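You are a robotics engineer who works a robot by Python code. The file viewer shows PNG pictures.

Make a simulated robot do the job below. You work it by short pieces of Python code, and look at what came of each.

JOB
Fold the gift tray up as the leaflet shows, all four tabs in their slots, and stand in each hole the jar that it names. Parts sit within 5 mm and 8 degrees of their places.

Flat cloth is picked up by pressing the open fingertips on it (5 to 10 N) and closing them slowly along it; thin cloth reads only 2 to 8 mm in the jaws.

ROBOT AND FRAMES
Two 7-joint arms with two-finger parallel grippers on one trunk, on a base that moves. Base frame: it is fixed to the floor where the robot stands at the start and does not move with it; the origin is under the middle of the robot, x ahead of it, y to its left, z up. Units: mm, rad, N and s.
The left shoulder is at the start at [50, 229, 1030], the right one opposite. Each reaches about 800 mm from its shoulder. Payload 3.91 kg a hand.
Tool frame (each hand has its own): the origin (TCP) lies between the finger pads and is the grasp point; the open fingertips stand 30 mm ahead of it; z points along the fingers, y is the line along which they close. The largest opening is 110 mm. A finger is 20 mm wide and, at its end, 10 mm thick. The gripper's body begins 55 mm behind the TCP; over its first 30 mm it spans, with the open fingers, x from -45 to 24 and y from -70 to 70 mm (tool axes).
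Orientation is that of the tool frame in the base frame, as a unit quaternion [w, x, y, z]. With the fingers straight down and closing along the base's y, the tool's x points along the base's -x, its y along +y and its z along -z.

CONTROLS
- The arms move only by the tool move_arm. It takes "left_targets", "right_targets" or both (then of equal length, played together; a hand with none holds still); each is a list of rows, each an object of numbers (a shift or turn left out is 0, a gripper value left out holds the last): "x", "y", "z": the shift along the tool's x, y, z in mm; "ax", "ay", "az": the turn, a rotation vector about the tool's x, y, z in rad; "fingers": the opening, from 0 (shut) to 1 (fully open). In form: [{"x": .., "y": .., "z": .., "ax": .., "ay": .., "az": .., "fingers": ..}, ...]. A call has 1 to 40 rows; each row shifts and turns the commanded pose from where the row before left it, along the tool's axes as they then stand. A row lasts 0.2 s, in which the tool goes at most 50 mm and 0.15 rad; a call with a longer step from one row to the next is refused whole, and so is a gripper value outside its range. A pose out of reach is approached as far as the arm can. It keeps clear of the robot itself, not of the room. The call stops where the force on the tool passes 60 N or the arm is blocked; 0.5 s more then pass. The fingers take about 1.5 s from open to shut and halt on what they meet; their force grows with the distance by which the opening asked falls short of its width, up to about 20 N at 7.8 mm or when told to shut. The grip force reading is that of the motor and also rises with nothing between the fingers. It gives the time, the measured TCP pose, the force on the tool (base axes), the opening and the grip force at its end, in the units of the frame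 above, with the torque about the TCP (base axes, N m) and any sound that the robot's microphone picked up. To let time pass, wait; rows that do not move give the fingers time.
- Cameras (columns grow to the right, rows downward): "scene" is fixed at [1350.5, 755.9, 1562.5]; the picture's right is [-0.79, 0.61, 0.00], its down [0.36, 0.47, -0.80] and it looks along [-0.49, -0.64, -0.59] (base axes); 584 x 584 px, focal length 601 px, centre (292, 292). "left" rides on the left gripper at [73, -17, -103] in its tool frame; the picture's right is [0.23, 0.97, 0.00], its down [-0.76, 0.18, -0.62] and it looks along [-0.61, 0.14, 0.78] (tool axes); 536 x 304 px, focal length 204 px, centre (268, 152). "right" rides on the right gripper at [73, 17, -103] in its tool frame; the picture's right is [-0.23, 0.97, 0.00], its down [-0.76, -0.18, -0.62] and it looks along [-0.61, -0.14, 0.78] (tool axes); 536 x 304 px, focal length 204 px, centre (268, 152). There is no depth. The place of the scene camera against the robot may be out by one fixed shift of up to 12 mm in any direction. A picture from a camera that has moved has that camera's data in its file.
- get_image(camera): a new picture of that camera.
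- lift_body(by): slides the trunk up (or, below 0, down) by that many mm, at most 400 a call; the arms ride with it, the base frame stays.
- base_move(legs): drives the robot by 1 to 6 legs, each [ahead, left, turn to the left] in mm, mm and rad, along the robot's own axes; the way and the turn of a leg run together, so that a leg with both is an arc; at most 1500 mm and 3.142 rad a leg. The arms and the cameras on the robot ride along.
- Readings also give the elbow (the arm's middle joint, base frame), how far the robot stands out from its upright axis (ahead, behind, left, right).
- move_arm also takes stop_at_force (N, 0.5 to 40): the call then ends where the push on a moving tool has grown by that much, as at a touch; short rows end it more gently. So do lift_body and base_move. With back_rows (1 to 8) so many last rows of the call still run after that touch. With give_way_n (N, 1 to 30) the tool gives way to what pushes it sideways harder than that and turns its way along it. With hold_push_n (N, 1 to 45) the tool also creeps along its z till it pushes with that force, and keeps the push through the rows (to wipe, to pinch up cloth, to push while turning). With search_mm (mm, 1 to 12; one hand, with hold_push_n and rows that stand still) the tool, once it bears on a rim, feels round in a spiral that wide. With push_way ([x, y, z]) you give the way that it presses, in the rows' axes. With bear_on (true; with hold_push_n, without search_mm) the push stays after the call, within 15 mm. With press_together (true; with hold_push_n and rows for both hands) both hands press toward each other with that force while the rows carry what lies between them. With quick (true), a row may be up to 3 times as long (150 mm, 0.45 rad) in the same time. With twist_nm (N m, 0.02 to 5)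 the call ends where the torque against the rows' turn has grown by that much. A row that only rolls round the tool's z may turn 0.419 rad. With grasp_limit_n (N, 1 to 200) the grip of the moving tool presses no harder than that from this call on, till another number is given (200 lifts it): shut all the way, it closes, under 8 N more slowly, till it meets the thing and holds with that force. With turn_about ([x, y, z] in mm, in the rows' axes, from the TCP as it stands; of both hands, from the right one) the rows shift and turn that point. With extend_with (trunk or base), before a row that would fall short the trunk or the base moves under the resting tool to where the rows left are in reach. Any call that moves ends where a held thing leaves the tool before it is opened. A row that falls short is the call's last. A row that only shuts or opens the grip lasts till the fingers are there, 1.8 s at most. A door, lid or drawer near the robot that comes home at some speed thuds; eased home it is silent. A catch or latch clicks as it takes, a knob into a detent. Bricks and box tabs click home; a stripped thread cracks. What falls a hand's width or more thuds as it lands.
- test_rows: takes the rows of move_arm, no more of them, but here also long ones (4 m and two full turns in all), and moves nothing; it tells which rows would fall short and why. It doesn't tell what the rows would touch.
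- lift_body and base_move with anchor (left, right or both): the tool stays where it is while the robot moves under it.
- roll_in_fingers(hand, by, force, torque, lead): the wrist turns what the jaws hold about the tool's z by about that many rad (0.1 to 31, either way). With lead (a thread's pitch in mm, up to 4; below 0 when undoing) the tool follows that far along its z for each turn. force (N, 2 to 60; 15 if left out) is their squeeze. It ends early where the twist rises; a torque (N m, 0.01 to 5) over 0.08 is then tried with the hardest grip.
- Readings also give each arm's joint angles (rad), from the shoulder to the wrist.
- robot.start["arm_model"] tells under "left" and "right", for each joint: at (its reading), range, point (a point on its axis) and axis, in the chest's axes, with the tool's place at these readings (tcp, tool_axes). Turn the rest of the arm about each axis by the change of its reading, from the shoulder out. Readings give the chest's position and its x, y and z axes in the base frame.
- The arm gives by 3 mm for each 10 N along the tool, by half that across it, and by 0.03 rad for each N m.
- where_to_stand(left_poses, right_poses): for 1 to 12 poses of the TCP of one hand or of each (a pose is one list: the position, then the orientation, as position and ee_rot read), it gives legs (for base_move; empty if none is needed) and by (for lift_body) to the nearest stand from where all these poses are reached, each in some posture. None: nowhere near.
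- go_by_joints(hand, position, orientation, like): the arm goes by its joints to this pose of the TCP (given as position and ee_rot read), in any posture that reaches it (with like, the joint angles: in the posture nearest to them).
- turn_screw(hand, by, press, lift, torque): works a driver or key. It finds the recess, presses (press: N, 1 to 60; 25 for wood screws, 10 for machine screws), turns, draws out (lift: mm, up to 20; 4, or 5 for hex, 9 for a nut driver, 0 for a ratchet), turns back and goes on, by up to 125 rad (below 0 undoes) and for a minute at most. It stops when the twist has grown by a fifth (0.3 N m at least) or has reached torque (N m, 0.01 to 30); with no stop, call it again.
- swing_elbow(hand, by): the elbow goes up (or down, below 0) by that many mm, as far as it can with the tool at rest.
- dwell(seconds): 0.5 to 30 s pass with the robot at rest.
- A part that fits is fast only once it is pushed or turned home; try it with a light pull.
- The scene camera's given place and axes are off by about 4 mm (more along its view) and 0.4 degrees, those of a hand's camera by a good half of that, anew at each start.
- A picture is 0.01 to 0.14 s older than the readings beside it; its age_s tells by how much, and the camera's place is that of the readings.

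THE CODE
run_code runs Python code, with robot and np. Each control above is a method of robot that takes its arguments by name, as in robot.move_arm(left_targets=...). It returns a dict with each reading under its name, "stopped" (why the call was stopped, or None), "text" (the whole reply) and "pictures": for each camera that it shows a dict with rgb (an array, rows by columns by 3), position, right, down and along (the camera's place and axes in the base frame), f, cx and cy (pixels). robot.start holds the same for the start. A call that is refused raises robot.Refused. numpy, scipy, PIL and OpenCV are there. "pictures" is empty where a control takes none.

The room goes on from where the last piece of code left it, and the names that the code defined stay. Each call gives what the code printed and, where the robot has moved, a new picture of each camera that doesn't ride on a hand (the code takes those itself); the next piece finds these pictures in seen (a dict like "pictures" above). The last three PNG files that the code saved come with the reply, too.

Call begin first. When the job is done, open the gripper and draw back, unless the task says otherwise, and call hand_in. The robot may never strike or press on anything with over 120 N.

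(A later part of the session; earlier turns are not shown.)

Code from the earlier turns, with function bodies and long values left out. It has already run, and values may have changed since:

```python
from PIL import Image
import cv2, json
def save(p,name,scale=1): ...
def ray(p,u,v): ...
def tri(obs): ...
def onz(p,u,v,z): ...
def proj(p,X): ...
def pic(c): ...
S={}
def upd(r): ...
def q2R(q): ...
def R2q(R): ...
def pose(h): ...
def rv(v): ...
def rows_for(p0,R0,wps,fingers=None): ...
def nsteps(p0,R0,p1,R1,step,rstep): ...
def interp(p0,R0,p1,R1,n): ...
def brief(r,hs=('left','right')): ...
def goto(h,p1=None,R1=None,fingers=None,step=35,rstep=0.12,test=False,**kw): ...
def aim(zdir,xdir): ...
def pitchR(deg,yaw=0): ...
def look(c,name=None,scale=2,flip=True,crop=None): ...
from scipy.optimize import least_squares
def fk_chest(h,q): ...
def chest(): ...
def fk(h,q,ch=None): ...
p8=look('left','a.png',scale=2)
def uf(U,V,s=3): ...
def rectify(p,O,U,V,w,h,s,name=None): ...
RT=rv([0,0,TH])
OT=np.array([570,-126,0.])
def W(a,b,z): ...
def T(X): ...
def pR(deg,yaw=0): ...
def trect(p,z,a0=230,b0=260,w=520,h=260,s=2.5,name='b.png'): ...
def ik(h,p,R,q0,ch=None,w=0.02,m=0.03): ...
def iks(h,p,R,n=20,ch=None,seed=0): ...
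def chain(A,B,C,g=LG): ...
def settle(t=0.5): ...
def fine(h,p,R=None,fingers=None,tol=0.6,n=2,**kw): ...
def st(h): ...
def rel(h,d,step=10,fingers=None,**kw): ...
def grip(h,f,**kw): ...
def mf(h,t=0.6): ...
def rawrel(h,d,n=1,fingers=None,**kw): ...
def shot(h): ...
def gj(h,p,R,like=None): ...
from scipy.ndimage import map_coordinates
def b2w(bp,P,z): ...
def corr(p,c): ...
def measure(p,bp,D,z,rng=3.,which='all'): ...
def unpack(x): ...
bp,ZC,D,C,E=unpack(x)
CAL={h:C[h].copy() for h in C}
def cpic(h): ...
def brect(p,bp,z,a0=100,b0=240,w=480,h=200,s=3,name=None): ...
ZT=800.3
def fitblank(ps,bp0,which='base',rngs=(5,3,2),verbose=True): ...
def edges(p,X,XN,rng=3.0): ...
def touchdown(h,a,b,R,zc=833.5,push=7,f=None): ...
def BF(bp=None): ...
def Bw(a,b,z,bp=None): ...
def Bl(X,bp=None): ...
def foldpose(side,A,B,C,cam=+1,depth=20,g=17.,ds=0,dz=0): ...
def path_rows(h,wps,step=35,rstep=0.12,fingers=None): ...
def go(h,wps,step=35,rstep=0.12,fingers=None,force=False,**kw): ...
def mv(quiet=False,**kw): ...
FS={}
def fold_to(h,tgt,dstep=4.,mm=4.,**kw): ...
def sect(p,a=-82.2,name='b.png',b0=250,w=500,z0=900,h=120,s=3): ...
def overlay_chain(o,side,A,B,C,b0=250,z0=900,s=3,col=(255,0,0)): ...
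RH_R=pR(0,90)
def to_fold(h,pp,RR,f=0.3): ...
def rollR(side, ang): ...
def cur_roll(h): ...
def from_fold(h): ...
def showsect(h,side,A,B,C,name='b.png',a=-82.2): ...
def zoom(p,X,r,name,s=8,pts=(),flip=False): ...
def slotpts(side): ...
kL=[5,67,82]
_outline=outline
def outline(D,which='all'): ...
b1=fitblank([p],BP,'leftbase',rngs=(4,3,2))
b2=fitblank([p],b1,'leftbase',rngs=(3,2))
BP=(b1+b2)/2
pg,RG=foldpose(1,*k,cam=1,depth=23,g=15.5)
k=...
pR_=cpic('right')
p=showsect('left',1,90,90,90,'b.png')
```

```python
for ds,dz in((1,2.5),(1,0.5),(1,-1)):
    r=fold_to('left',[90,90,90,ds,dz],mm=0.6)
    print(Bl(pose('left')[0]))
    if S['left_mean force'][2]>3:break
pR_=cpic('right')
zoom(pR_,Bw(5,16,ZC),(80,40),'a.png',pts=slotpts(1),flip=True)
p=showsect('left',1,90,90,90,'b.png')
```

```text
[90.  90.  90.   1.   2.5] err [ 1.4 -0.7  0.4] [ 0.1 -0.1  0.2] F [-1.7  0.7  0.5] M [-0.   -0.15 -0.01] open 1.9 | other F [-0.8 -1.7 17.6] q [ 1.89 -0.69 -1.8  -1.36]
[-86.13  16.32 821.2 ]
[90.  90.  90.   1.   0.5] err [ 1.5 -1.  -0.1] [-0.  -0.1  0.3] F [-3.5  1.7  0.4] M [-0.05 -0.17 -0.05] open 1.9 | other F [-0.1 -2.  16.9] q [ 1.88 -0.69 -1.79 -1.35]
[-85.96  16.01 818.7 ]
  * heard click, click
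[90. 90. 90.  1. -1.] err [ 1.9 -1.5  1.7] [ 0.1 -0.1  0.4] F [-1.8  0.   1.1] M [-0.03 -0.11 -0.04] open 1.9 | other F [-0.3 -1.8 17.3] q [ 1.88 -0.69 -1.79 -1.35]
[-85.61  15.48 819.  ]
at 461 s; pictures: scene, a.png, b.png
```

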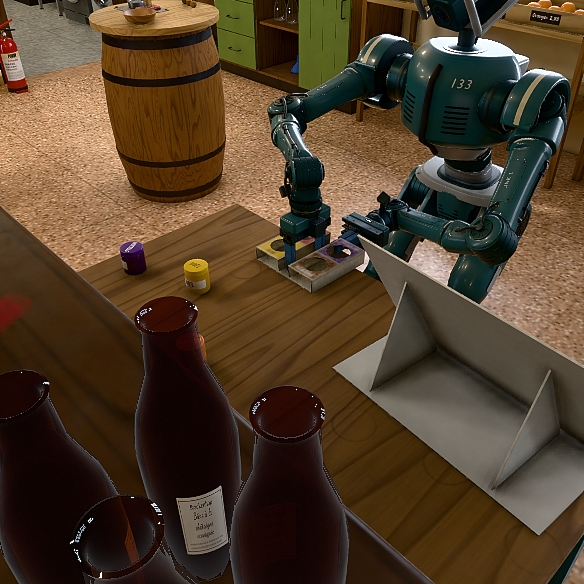

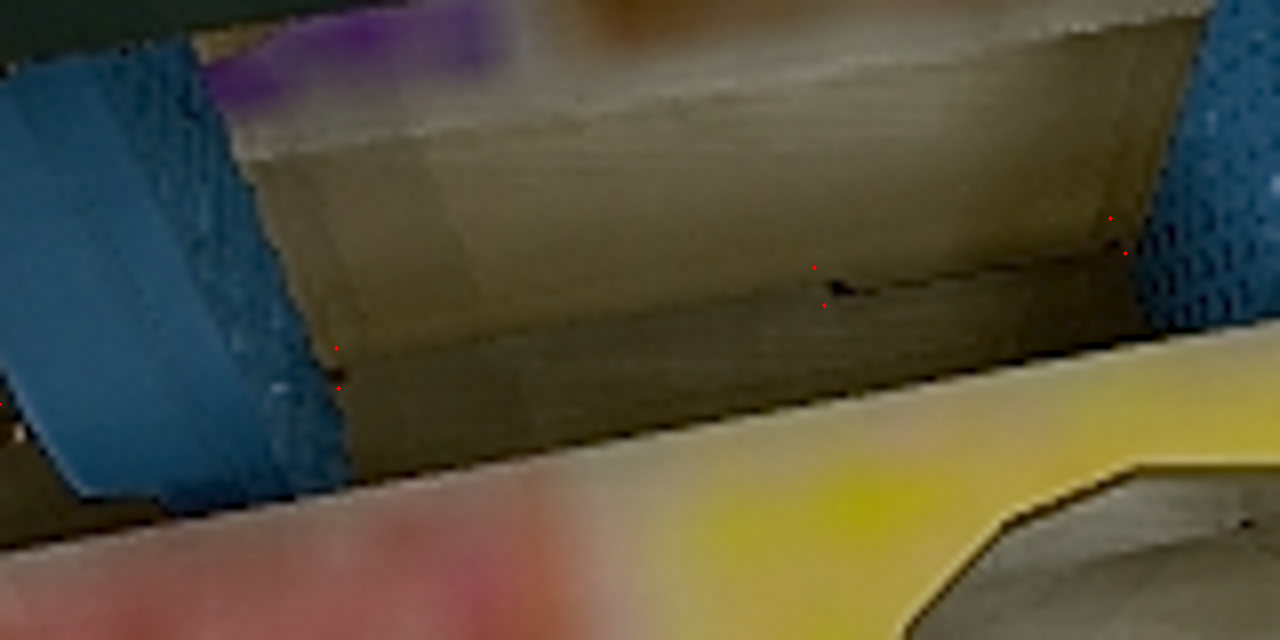

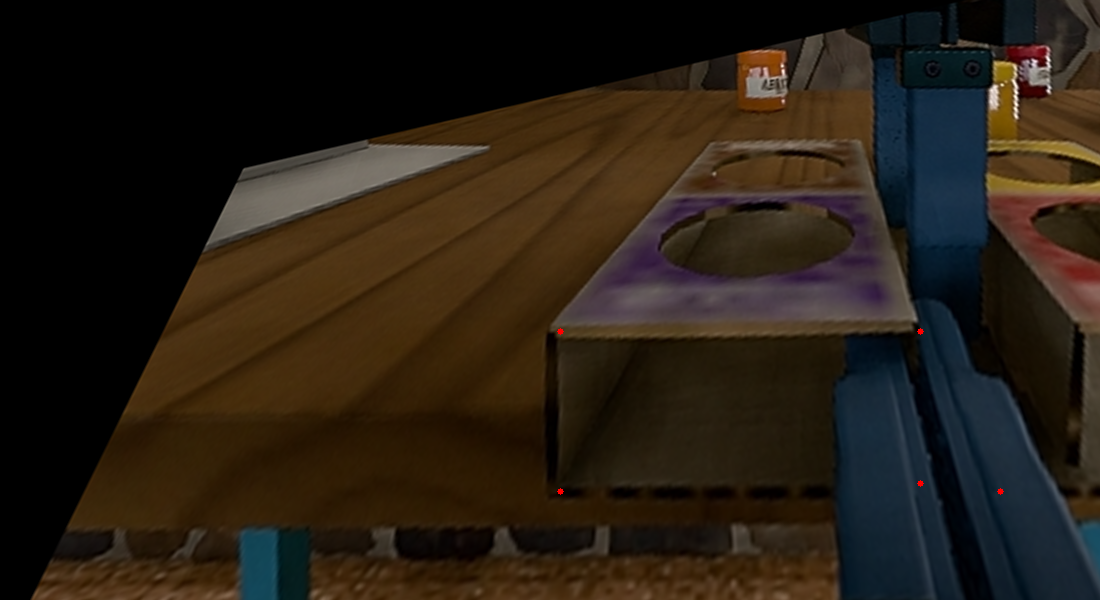

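```python
r=fold_to('left',[90,90,90,1.3,-2.2],mm=0.6)
r=fold_to('left',[90,90,90,1.3,2.5],mm=0.6)
r=fold_to('left',[90,90,90,1.3,0],mm=0.6)
r=rawrel('right',[0,0,12],n=4)
r=rel('right',[0,0,80],step=15);st('right')
r=rawrel('left',[62,0,0.5],n=14,stop_at_force=6);print(mf('left'));st('left')
r=grip('left',0.12)
r=rel('left',[-45,0,0],step=6);settle();st('left')
BP=BP+[62,1,0]
p=showsect('left',1,90,90,90,'b.png')
p=look('left','a.png',2,flip=False)
```

```text
[90.  90.  90.   1.3 -2.2] err [ 0.5 -0.5  1.4] [ 0.3 -0.1  0.2] F [-3.1  1.6  2.8] M [ 0.08 -0.1  -0.04] open 2.2 | other F [ 0.2 -1.6 17.3] q [ 1.88 -0.69 -1.79 -1.35]
[90.  90.  90.   1.3  2.5] err [ 2.2 -1.9  0.4] [0.  0.  0.5] F [-3.6  2.2  0. ] M [-0.08 -0.12  0.01] open 2.2 | other F [ 0.1 -1.5 17.3] q [ 1.89 -0.69 -1.79 -1.36]
[90.  90.  90.   1.3  0. ] err [ 1.1 -1.8  0.3] [0.  0.  0.3] F [-1.8  0.2  0.2] M [-0.03 -0.1  -0.06] open 2.0 | other F [-0.  -1.7 17.9] q [ 1.88 -0.69 -1.79 -1.35]
  * heard click, click
right T [ 67.1   0.7 912.2] F [ 0.  -0.7  0.1] M [-0.01  0.02  0.  ] open 77.6 gf 0.1 q [ 1.5   0.16 -1.37  1.2   1.44 -1.73 -0.55]
[0.12 0.05 0.51]
left T [ 27.3  15.5 818.2] F [-0.3 -0.2  0.5] M [ 0.06 -0.12  0.02] open 2.0 gf 20.2 q [ 1.    0.26 -1.83  1.74 -0.62 -1.62 -1.31]
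left T [-17.4  17.5 818.3] F [-1.5  0.2  0.5] M [ 0.04 -0.   -0.01] open 12.9 gf 0.1 q [ 0.96  0.26 -1.88  1.85 -0.67 -1.74 -1.34]
at 478 s; pictures: scene, b.png, a.png
```

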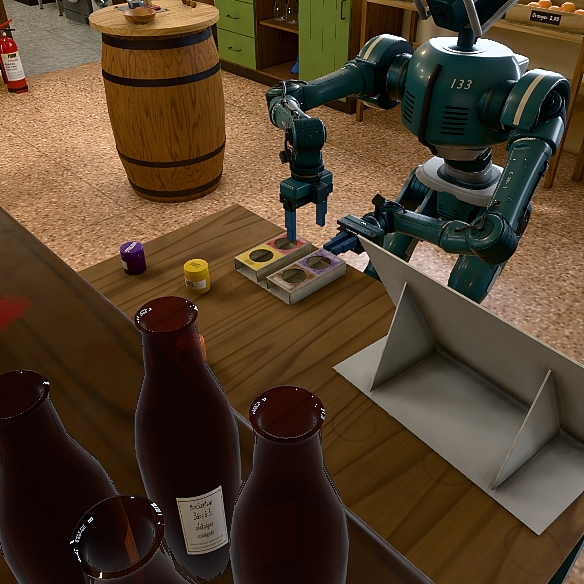

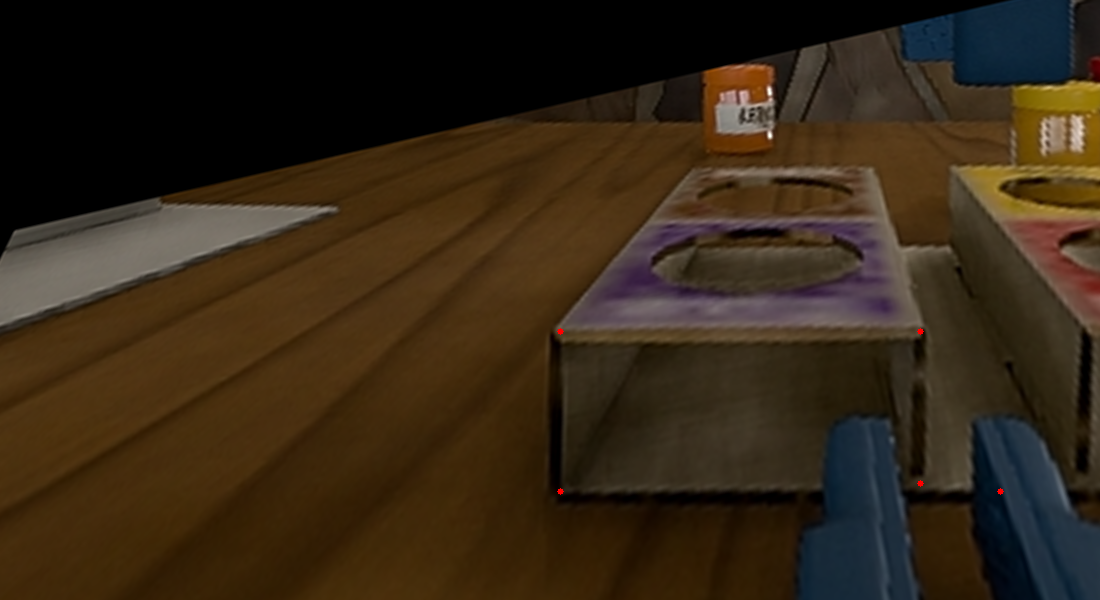

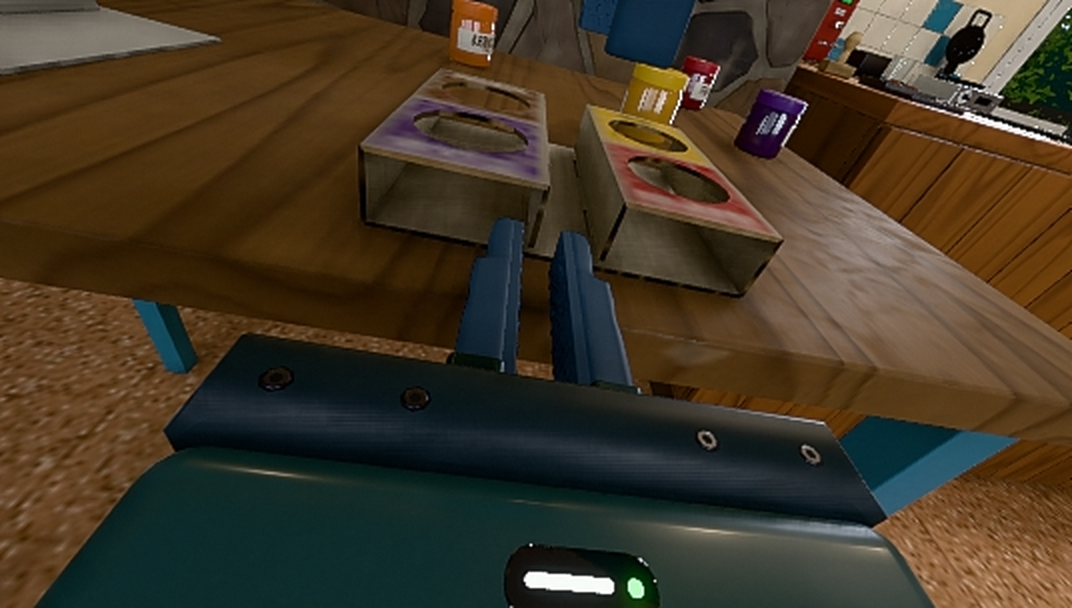

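```python
r=go('left',[(W(-70,17,830),None),(W(-75,150,850),None)]);st('left')
from_fold('left')
r=goto('right',Bw(0,-21,885),pR(0,90),fingers=0,quiet=True);grip('right',0)
for b in(-21,21):
    r=fine('right',Bw(0,b,874),pR(0,90),tol=1.5,n=1)
    r=rel('right',[0,0,-14],step=1.5,stop_at_force=2)
    r=rawrel('right',[0,0,0],n=5,hold_push_n=5);st('right')
    r=rel('right',[0,0,14],step=5)
r=go('right',[(W(60,-60,950),pR(15,10))],fingers=1);settle()
p=cpic('right');look('right','a.png',3)
```

```text
left T [-72.8 150.2 850.3] F [ 0.6 -0.3 -0.3] M [-0.03 -0.04  0.  ] open 12.9 gf 0.0 q [ 0.76  0.78 -1.76  2.29 -0.93 -1.62 -1.44]
left T [ 47.  218.7 988.7] F [-0.2  0.   0.3] M [-0.04  0.    0.  ] open 12.9 gf 0.0 q [ 1.32  0.89 -1.04  2.    1.12 -1.52  0.8 ]
right T [115.  -20.4 872.5] F [-1.1  0.2 -0.3] M [0.03 0.02 0.  ] open 0.0 gf 14.4 q [ 1.45  0.1  -1.39  0.93  1.38 -1.64 -0.74]
STOPPED: stopped in row 8 (right hand): the force on the tool changed by as much as was asked; the commanded pose now l
right T [116.7 -19.2 864.3] F [-1.2 -1.   5.4] M [-0.07 -0.04  0.04] open 0.0 gf 14.4 q [ 1.44  0.09 -1.39  0.92  1.37 -1.62 -0.75]
right T [117.1  22.  873.1] F [-0.8 -0.6  1.1] M [-0.05 -0.02  0.02] open 0.0 gf 14.3 q [ 1.46 -0.04 -1.38  0.79  1.35 -1.63 -0.75]
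STOPPED: stopped in row 9 (right hand): the force on the tool changed by as much as was asked; the commanded pose now l
right T [116.8  20.8 864.8] F [-2.  -1.2  5.7] M [-0.04  0.05 -0.02] open 0.0 gf 14.3 q [ 1.45 -0.04 -1.38  0.78  1.34 -1.62 -0.76]
at 505 s; pictures: scene, a.png
```

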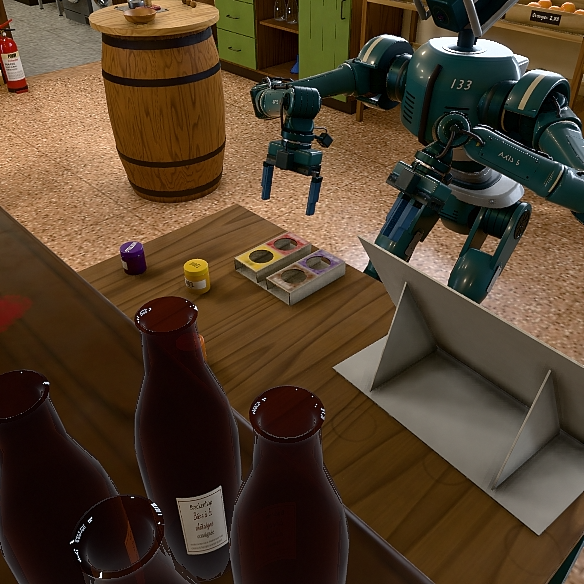

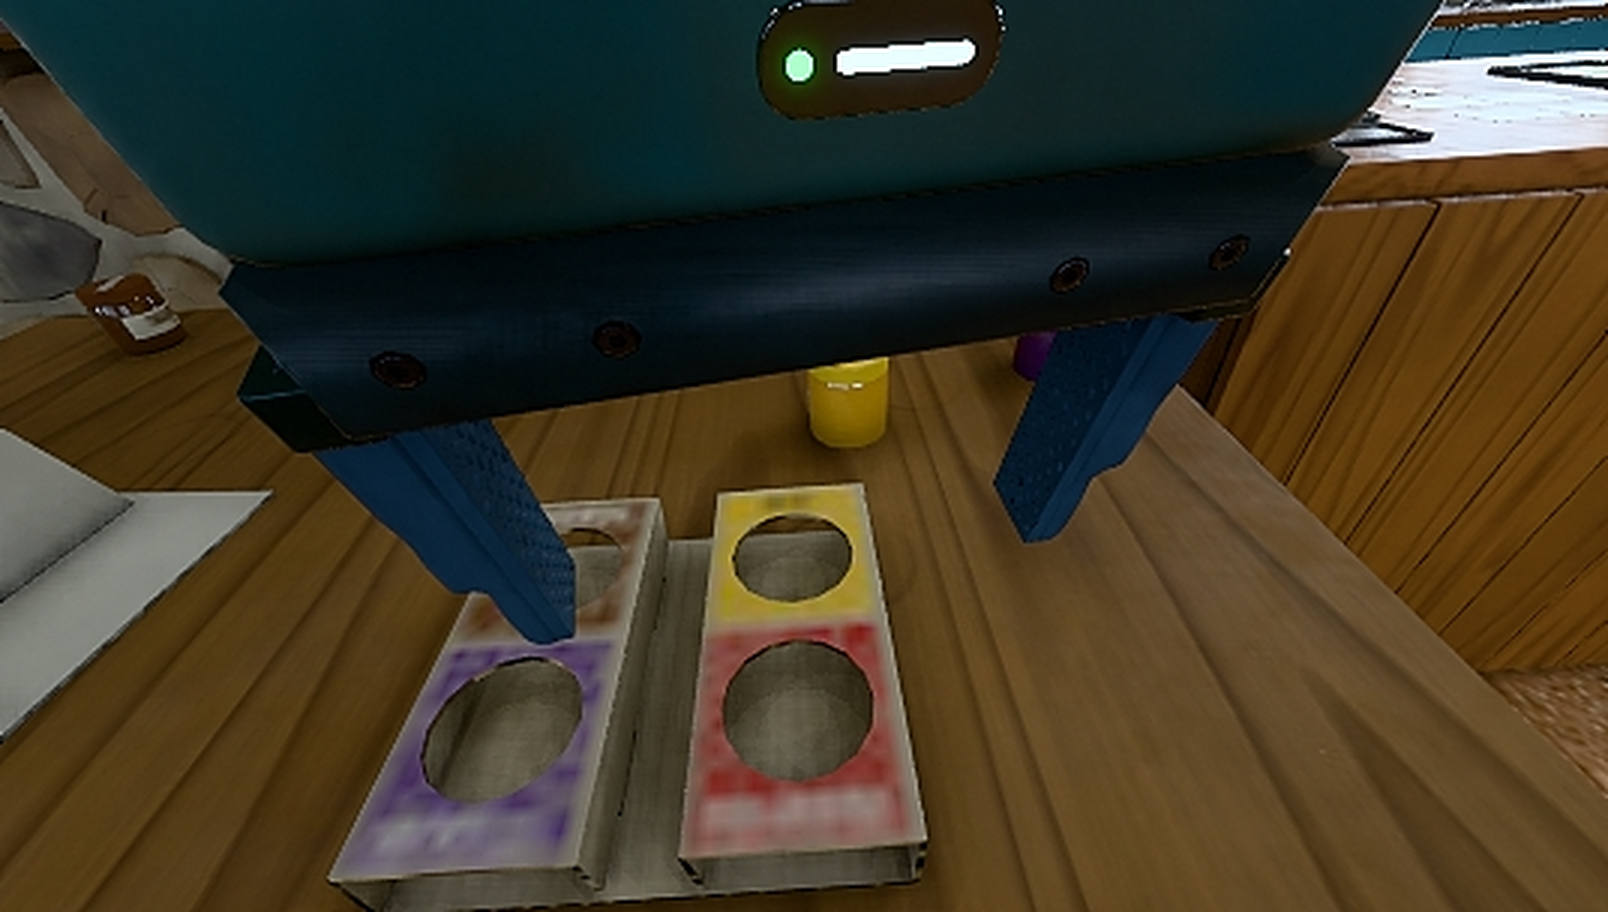

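```python
r=go('right',[(W(100,-15,915),pR(-8,0))],fingers=1);settle()
p=cpic('right');ZTOP=835.0
o=brect(p,BP,ZTOP,a0=100,b0=110,w=220,h=200,s=4,name='a.png')
pT=p
# look at own body from the side
r=go('right',[(W(20,-280,980),pR(10,60)),(W(-60,-340,930),pR(45,115))]);settle();st('right')
pS=look('right','b.png',3)
```

```text
right T [ -61.2 -340.3  928.8] F [-0.9  1.2  0.1] M [-0.03  0.01 -0.02] open 109.5 gf 0.0 q [ 1.07  1.24 -0.97  1.49  2.19 -1.81 -1.66]
at 512 s; pictures: scene, a.png, b.png
```

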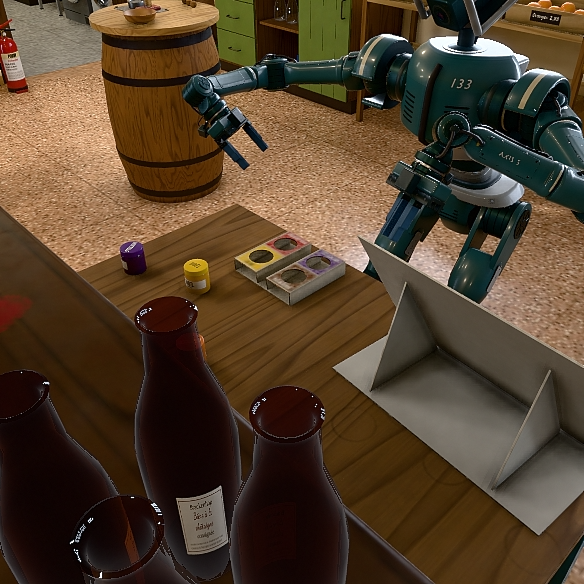

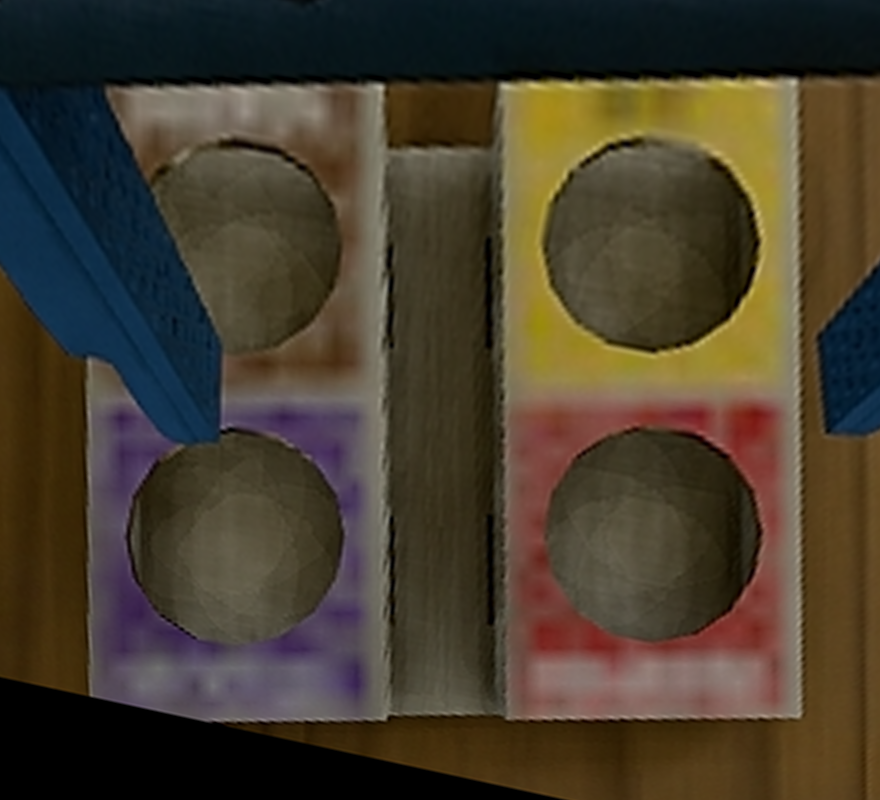

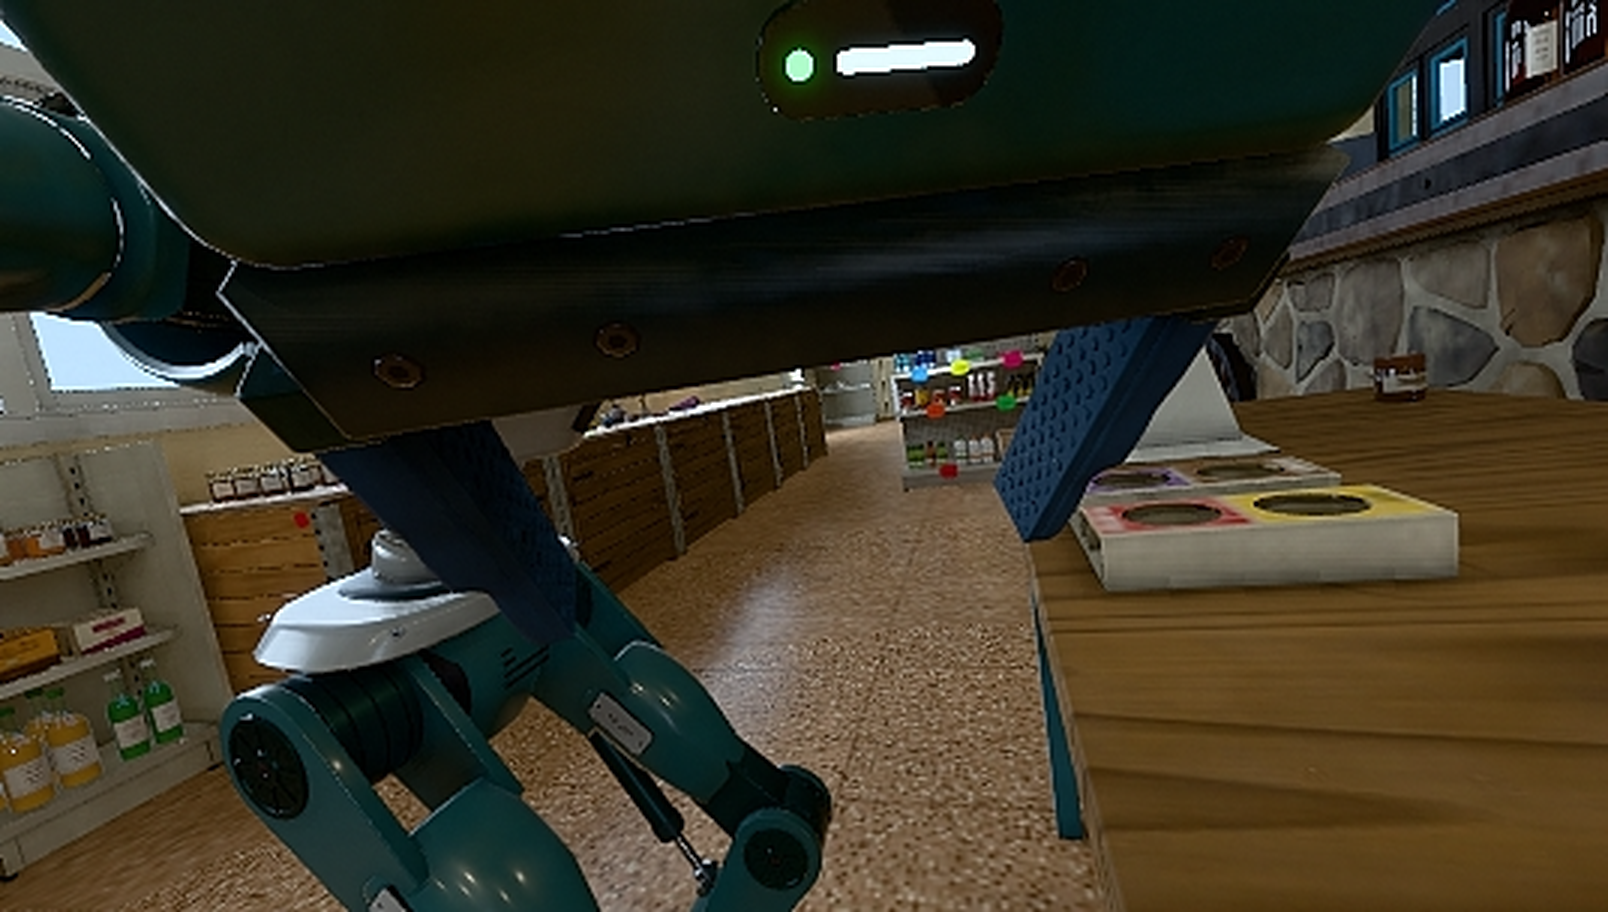

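```python
r=go('right',[(W(-20,-300,980),pR(10,60)),(W(-60,-230,1020),pR(15,10))]);st('right')
r=go('left',[(W(-20,230,1080),pR(15,-10)),(W(-140,240,1130),pR(5,-10))]);st('left')
print(T(S['left_elbow']),T(S['right_elbow']),T(S['chest position']),S['stands out'])
# table leg
print('leg',T(onz(corr(p8,CAL['left']),*uf(800,352,2),0)),T(onz(corr(p8,CAL['left']),*uf(468,322,2),0)))
r=robot.base_move(legs=[[170,45,0]]);upd(r);print(r['stopped'],S['robot x, y, heading'],T(S['chest position']))
st('left');st('right')
r=go('right',[(W(220,-130,970),pR(20,0))]);settle();st('right')
pj1=cpic('right');look('right','a.png',3)
```

```text
right T [ -59.5 -231.6 1019.2] F [0.1 0.1 0.4] M [ 0.02  0.03 -0.01] open 109.5 gf 0.0 q [ 1.46  1.05 -1.    2.15  1.57 -1.84  0.89]
left T [-140.2  239.4 1131.3] F [ 1.  -0.2  0.5] M [ 0.    0.02 -0.02] open 12.9 gf 0.0 q [ 2.21  0.98 -1.43  2.03  2.15 -1.94  1.  ]
[-267.81  490.67 1186.5 ] [-235.73 -475.33 1070.4 ] [-462.64   12.39 1074.3 ] [432.0, 295.0, 540.0, 558.0]
leg [  41.56 -279.26    0.  ] [ 43.43 683.62   0.  ]
None [277.5, -102.7, 0.107] [-290.14   56.45 1074.6 ]
left T [  33.7  285.7 1132.2] F [ 0.9  0.1 -0.3] M [ 0.03 -0.01  0.  ] open 12.9 gf 0.2 q [ 2.21  0.98 -1.43  2.03  2.15 -1.94  1.  ]
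right T [ 113.2 -185.2 1020.7] F [ 0.3  0.5 -0.8] M [-0.02  0.    0.  ] open 109.5 gf 0.1 q [ 1.48  1.04 -1.    2.13  1.59 -1.86  0.89]
right T [ 217.7 -133.2  969.8] F [-0.8 -0.1 -0.2] M [-0.01  0.02 -0.01] open 109.5 gf 0.0 q [ 1.42  0.76 -1.14  1.85  1.24 -1.73  0.99]
at 522 s; pictures: scene, a.png
```

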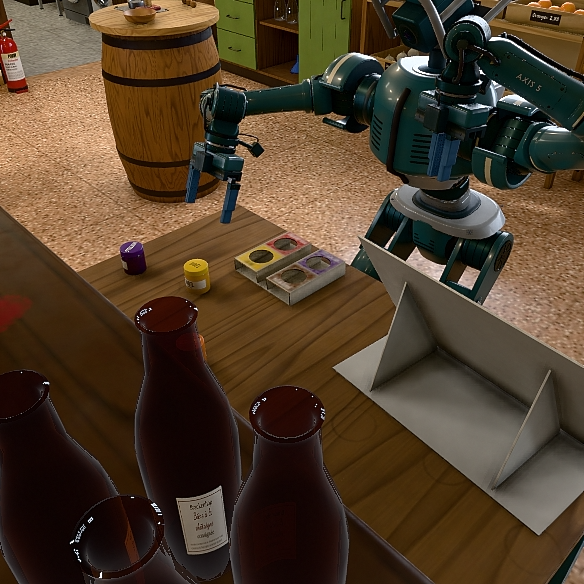

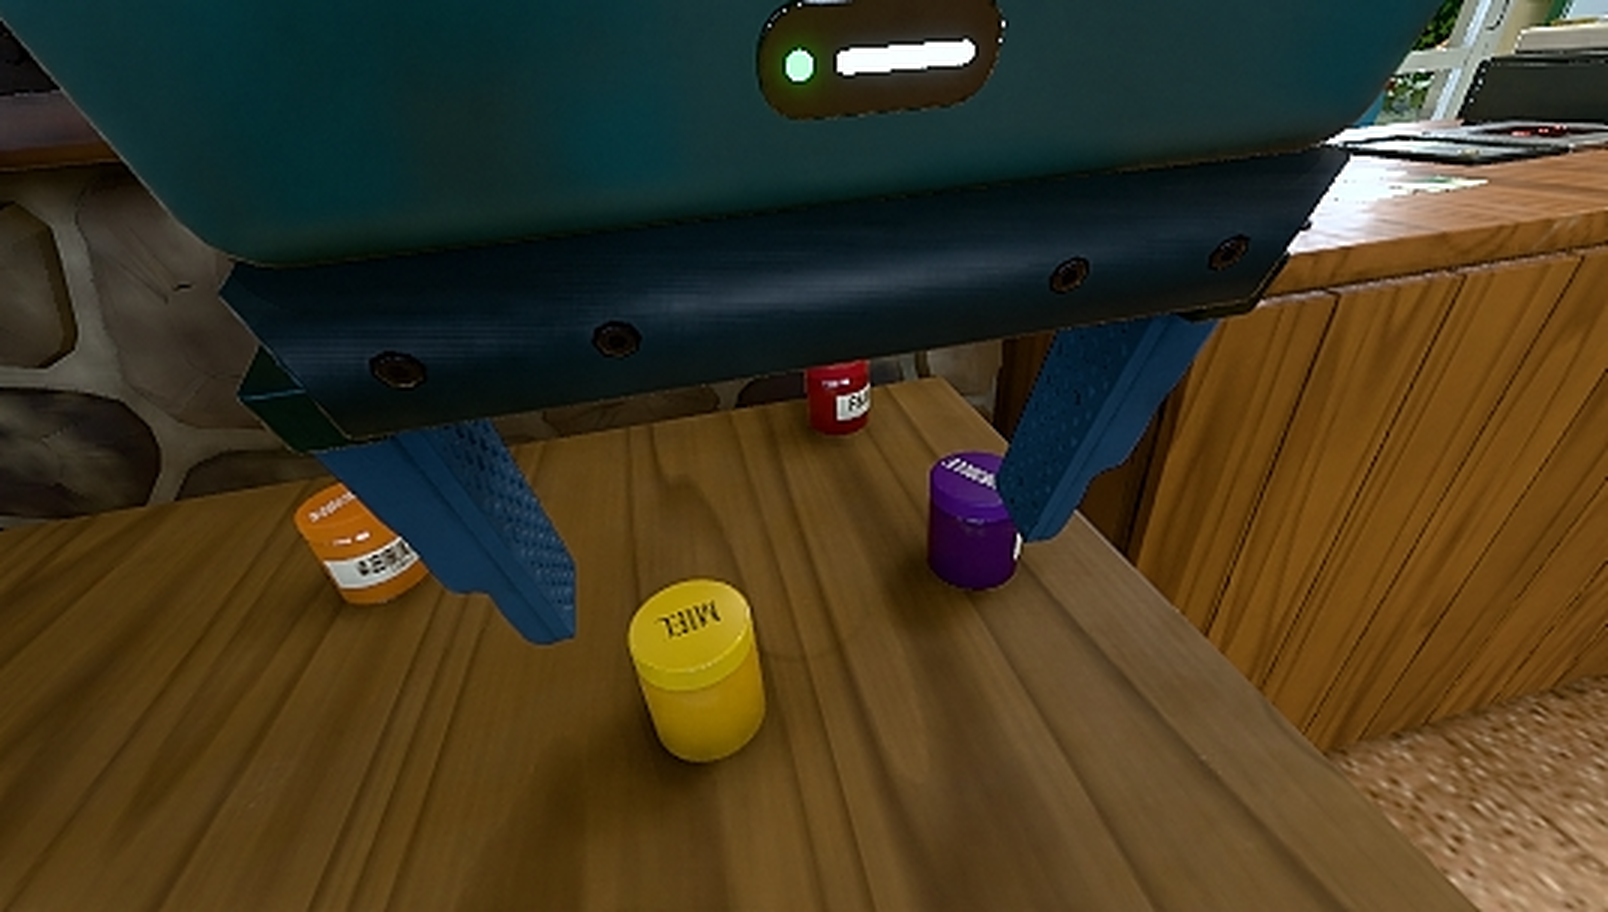

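```python
r=go('right',[(W(275,-85,930),pR(0,0))]);settle();pj2=cpic('right')
r=go('right',[(W(250,-110,905),pR(30,25))]);settle();pj3=cpic('right')
def colmask(p,col):
    im=cv2.resize(p['rgb'],None,fx=4,fy=4,interpolation=cv2.INTER_CUBIC)
    hsv=cv2.cvtColor(im,cv2.COLOR_RGB2HSV).astype(int);H,Sa,V=hsv[...,0],hsv[...,1],hsv[...,2]
    if col=='yellow': m=(H>=22)&(H<=32)&(Sa>140)&(V>70)
    if col=='purple': m=(H>=128)&(H<=160)&(Sa>110)&(V>20)
    if col=='red': m=((H>=168)|(H<=4))&(Sa>150)&(V>30)
    if col=='brown': m=(H>=4)&(H<=14)&(Sa>150)&(V>20)
    return im,m.astype(np.uint8)
def jarpts(j):
    a,b,rl,rb,hh=j;t=np.linspace(0,2*np.pi,72,endpoint=False);c=np.c_[np.cos(t),np.sin(t),0*t]
    P=np.concatenate([c*rl+[a,b,ZT+hh],c*rl+[a,b,ZT+hh-11],c*rb+[a,b,ZT+2],c*(rb-2)+[a,b,ZT]]);return OT+P@RT.T
DIRS=np.c_[np.cos(np.linspace(0,2*np.pi,32,endpoint=False)),np.sin(np.linspace(0,2*np.pi,32,endpoint=False))]
def fitjar(ps,col,j0,fix=False,name='a.png',grow=10):
    obs=[];j0=np.array(j0,float)
    for p in ps:
        im,m=colmask(p,col)
        jb=j0+[0,0,grow,grow,grow]
        hull=cv2.convexHull((proj(p,jarpts(jb))*4).astype(np.int32));roi=np.zeros_like(m);cv2.fillConvexPoly(roi,hull,1)
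        m=cv2.morphologyEx(m*roi,cv2.MORPH_OPEN,np.ones((7,7),np.uint8))
        ys,xs=np.nonzero(m);obs.append(((np.c_[xs,ys]+.5)/4@DIRS.T).max(0))
    def f(x):
        j=np.r_[x,j0[2:]] if fix else x
        return np.concatenate([(proj(p,jarpts(j))@DIRS.T).max(0)-o for p,o in zip(ps,obs)])
    s=least_squares(f,j0[:2] if fix else j0,loss='soft_l1',f_scale=.5);j=np.r_[s.x,j0[2:]] if fix else s.x
    tiles=[]
    for p in ps:
        im,m=colmask(p,col);uv=proj(p,jarpts(j))*4;im=im.copy()
        cv2.polylines(im,[cv2.convexHull(uv.astype(np.int32))],True,(0,255,0),1)
        c=uv.mean(0).astype(int);tiles.append(np.array(Image.fromarray(im).crop((c[0]-220,c[1]-220,c[0]+220,c[1]+220)))[::-1,::-1])
    Image.fromarray(np.concatenate(tiles,1)).save(name)
    print(col,j,'median res',np.median(np.abs(s.fun)).round(2));return j
jy=fitjar([pj1,pj2,pj3],'yellow',[302,-87,25,24,58])
```

```text
yellow [278.79 -87.4   23.45   6.68  79.17] median res 3.04
at 525 s; pictures: scene, a.png
```

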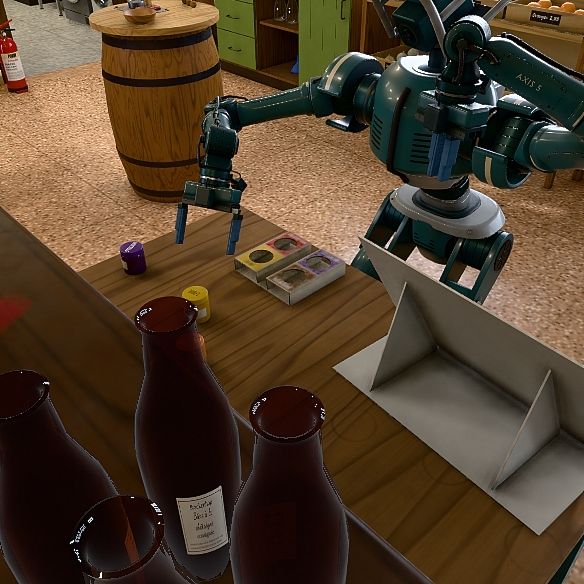

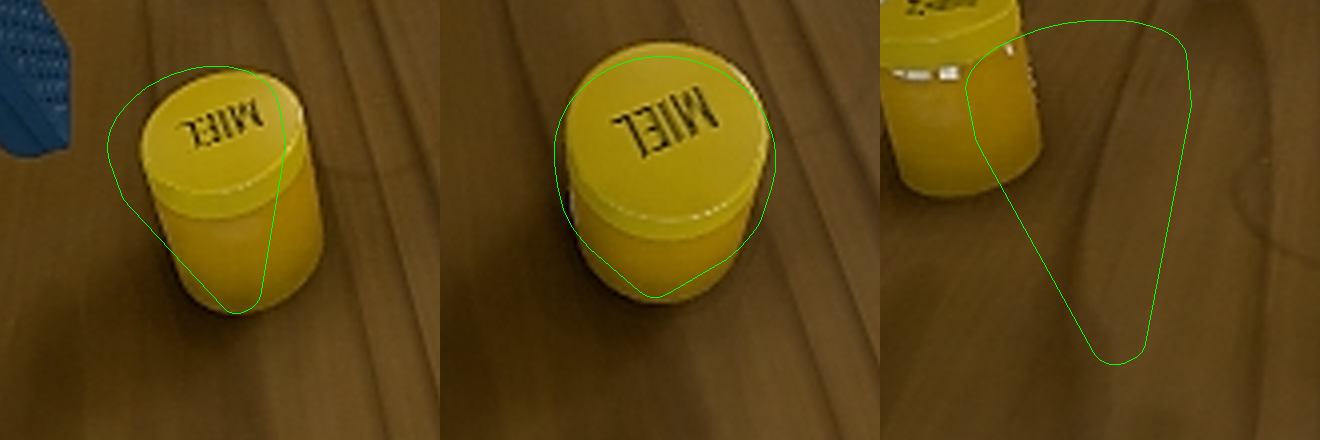

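```python
st('right');print(S['time_s'])
save(pj3,'b.png',2)
j1=fitjar([pj1,pj2],'yellow',[302,-87,25,24,58],name='c.png')
print(T(onz(seen['scene'],196,312,ZT+4)),T(onz(seen['scene'],198,287,ZT+4)))
r=go('right',[(W(250,-90,960),pR(20,10))]);settle();pj4=cpic('right');look('right','a.png',2)
```

```text
right T [ 248.  -113.   904.4] F [-0.3 -0.2  1.2] M [-0.03  0.02 -0.01] open 109.5 gf 0.0 q [ 1.24  0.82 -1.17  1.84  1.13 -1.32  0.54]
525.5
yellow [293.72 -92.32  24.74  23.39  61.  ] median res 0.23
[347.46 -27.85 804.3 ] [293.04 -95.15 804.3 ]
at 527 s; pictures: scene, b.png, c.png, a.png
```

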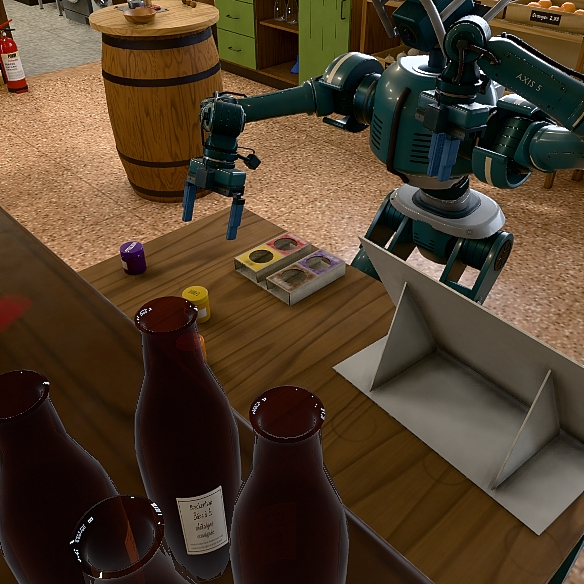

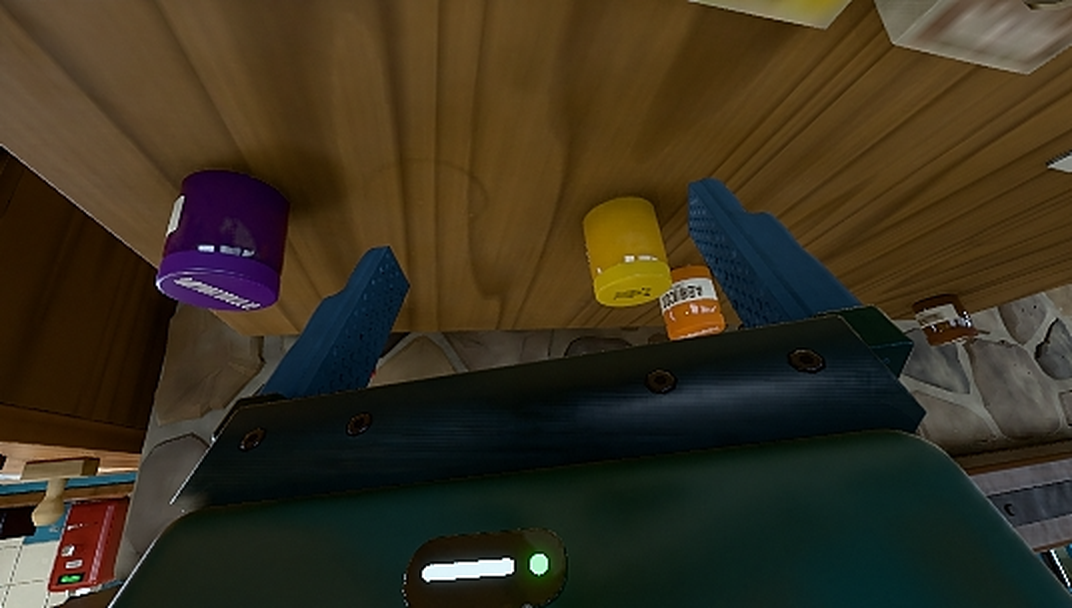

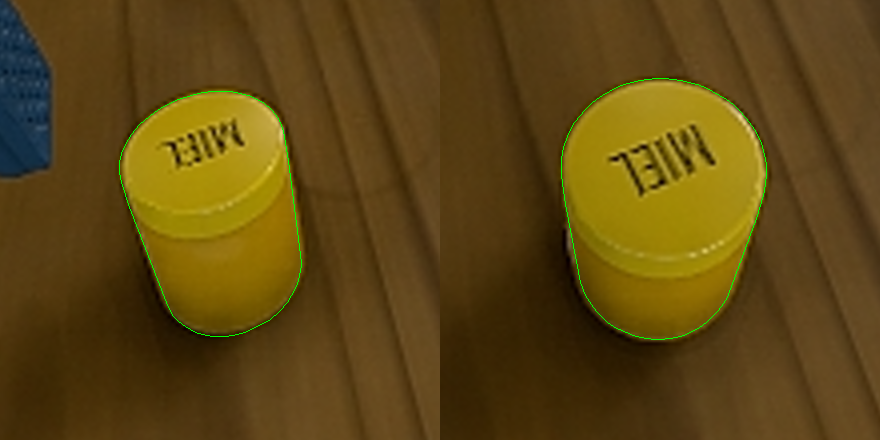

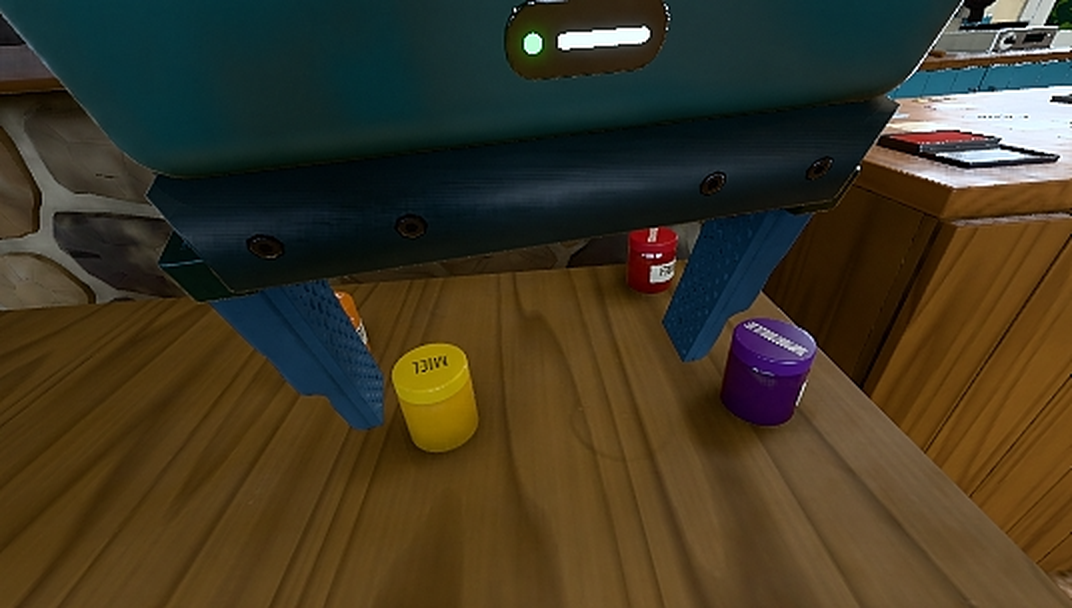

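```python
JD=np.array([24.8,23.6,61.])
jy=fitjar([pj3,pj4],'yellow',np.r_[348,-25,JD],fix=True,name='b.png')
def traymodel():
    P=[];N=[]
    for sa in(1,-1):
        for sb in(1,-1):
            for t in np.linspace(0,2*np.pi,32,endpoint=False):
                P.append([sa*36+26.7*np.cos(t),sb*52+26.7*np.sin(t)]);N.append([np.cos(t),np.sin(t)])
    return np.array(P),np.array(N)
def fittray(ps,b0,rngs=(5,3,2),name='a.png',holes=(0,1,2,3)):
    P,N=traymodel();m=np.isin(np.arange(len(P))//32,holes);P,N=P[m],N[m];b=np.array(b0,float)
    for rng in rngs:
        obs=[]
        for p in ps:
            uv=proj(p,b2w(b,P,ZTOP));t=proj(p,b2w(b,P+np.c_[-N[:,1],N[:,0]]*.5,ZTOP))-uv;t/=np.linalg.norm(t,axis=1)[:,None]
            n=np.c_[-t[:,1],t[:,0]];n*=np.sign(((proj(p,b2w(b,P+N*.5,ZTOP))-uv)*n).sum(1))[:,None]
            ds=np.arange(-rng-2,rng+2.01,.25);pts=uv[:,None]+ds[None,:,None]*n[:,None]-.5
            ch=np.stack([map_coordinates(p['rgb'][...,i].astype(float),[pts[...,1],pts[...,0]],order=1) for i in range(3)],-1)
            ref=ch[:,-3:].mean(1)
            g=np.linalg.norm(ch-ref[:,None],axis=2);gr=g[:,:-4]-g[:,4:];dm=ds[2:-2];gr[:,np.abs(dm)>rng]=0
            k=gr.argmax(1);i=np.arange(len(k))
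            off=np.array([(gr[j,max(k[j]-3,0):k[j]+4].clip(0)@dm[max(k[j]-3,0):k[j]+4])/(gr[j,max(k[j]-3,0):k[j]+4].clip(0).sum()+1e-6) for j in i])
            blue=((ch[...,2]>ch[...,0]+8)&(ch[...,1]>ch[...,0]+3)).any(1)
            ok=(gr[i,k]>10)&~blue&(uv[:,0]>5)&(uv[:,0]<531)&(uv[:,1]>5)&(uv[:,1]<190)
            obs.append((uv+off[:,None]*n,n,ok))
        def f(b): return np.concatenate([((proj(p,b2w(b,P,ZTOP)[ok])-uv[ok])*n[ok]).sum(1) for p,(uv,n,ok) in zip(ps,obs)])
        s=least_squares(f,b,x_scale=[1,1,.01],loss='cauchy',f_scale=.5);b=s.x
    o=brect(ps[-1],b,ZTOP,a0=100,b0=110,w=220,h=200,s=4)
    for sa in(1,-1):
        for sb in(1,-1): cv2.circle(o,(int((110-sb*52)*4),int((100-sa*36)*4)),107,(0,255,0),1)
    if name:Image.fromarray(o).save(name)
    print('tray',b[:2],np.degrees(b[2]).round(2),'n',len(s.fun),'med',np.median(np.abs(s.fun)).round(2));return b
t0=fittray([pT],BP)
r=go('right',[(W(85,-10,960),pR(0,0))]);settle();pt2=cpic('right')
BP=fittray([pt2],t0)
```

```text
yellow [352.87 -14.95  24.8   23.6   61.  ] median res 0.43
tray [115.84  -0.02] -0.34 n 114 med 0.29
tray [114.97  -1.56] -0.27 n 120 med 0.23
at 529 s; pictures: scene, b.png, a.png
```

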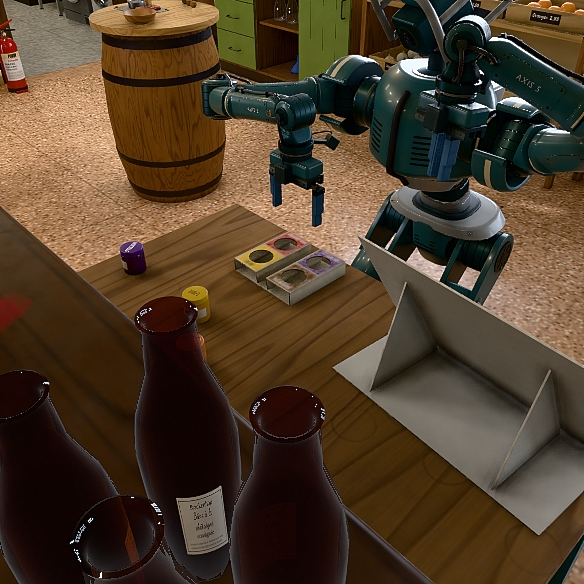

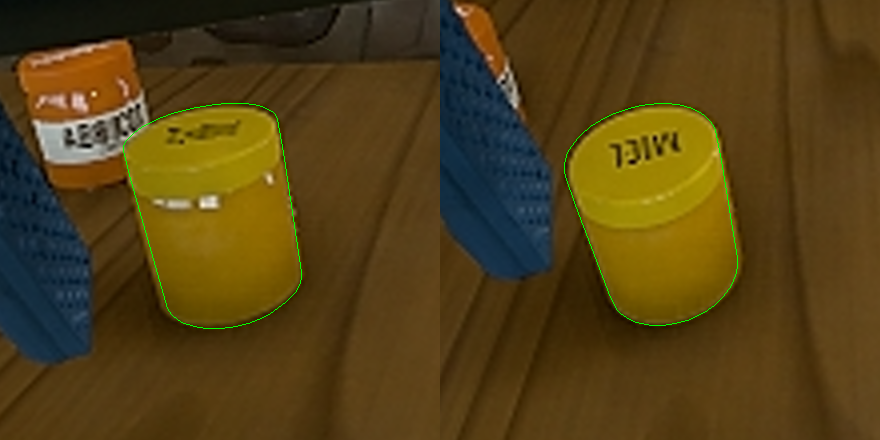

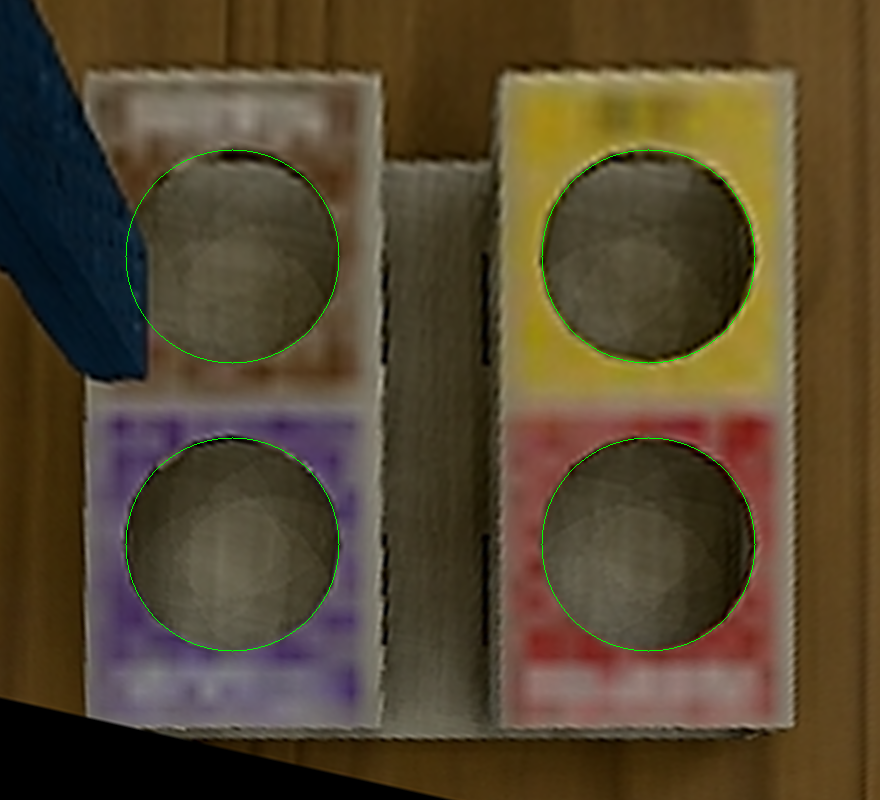

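```python
def grasp_pose(j,R,zl=None):
    zl=ZT+j[4]-6 if zl is None else zl
    return W(j[0],j[1],zl)-R[:,2]*16
def hover(h,j,R,col,up=55,back=20,f=0.75):
    g=grasp_pose(j,R);d=R[:,2].copy();d[2]=0;d=d/np.linalg.norm(d) if np.linalg.norm(d)>.01 else -R[:,0]
    t=T(g+[0,0,up]-d*back)
    go(h,[(W(t[0],t[1],max(t[2],945)),R),(W(*t),R)],fingers=f);settle();st(h)
    p=cpic(h);return fitjar([p],col,j,fix=True,name='a.png')
def pick(h,j,R,col):
    g=grasp_pose(j,R)
    fine(h,g+[0,0,30],R,tol=1,n=1)
    r=goto(h,g,R,step=5,quiet=True,stop_at_force=3);assert not r['stopped']
    fine(h,g,R,tol=0.8,n=2)
    p=cpic(h);j2=fitjar([p],col,j,fix=True,name='b.png',grow=5)
    return j2
Ry=pR(20,8)
jy=hover('right',jy,Ry,'yellow')
jy2=pick('right',jy,Ry,'yellow')
```

```text
right T [325.  -18.4 929.7] F [-0.2 -0.2  0. ] M [0.01 0.01 0.03] open 83.1 gf 0.1 q [ 1.62  0.33 -1.5   1.23  1.34 -1.42  0.78]
yellow [353.29 -15.    24.8   23.6   61.  ] median res 0.31
right T [348.1 -14.4 899.6] F [0.3 0.1 0.6] M [-0.01  0.03  0.01] open 83.1 gf 0.0 q [ 1.56  0.26 -1.52  1.09  1.31 -1.34  0.71]
right T [349.7 -15.8 870.8] F [ 0.4 -0.1  0.1] M [-0.02  0.   -0.01] open 83.1 gf 0.0 q [ 1.51  0.27 -1.53  1.09  1.28 -1.3   0.72]
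yellow [351.74 -15.08  24.8   23.6   61.  ] median res 0.57
at 538 s; pictures: scene, a.png, b.png
```

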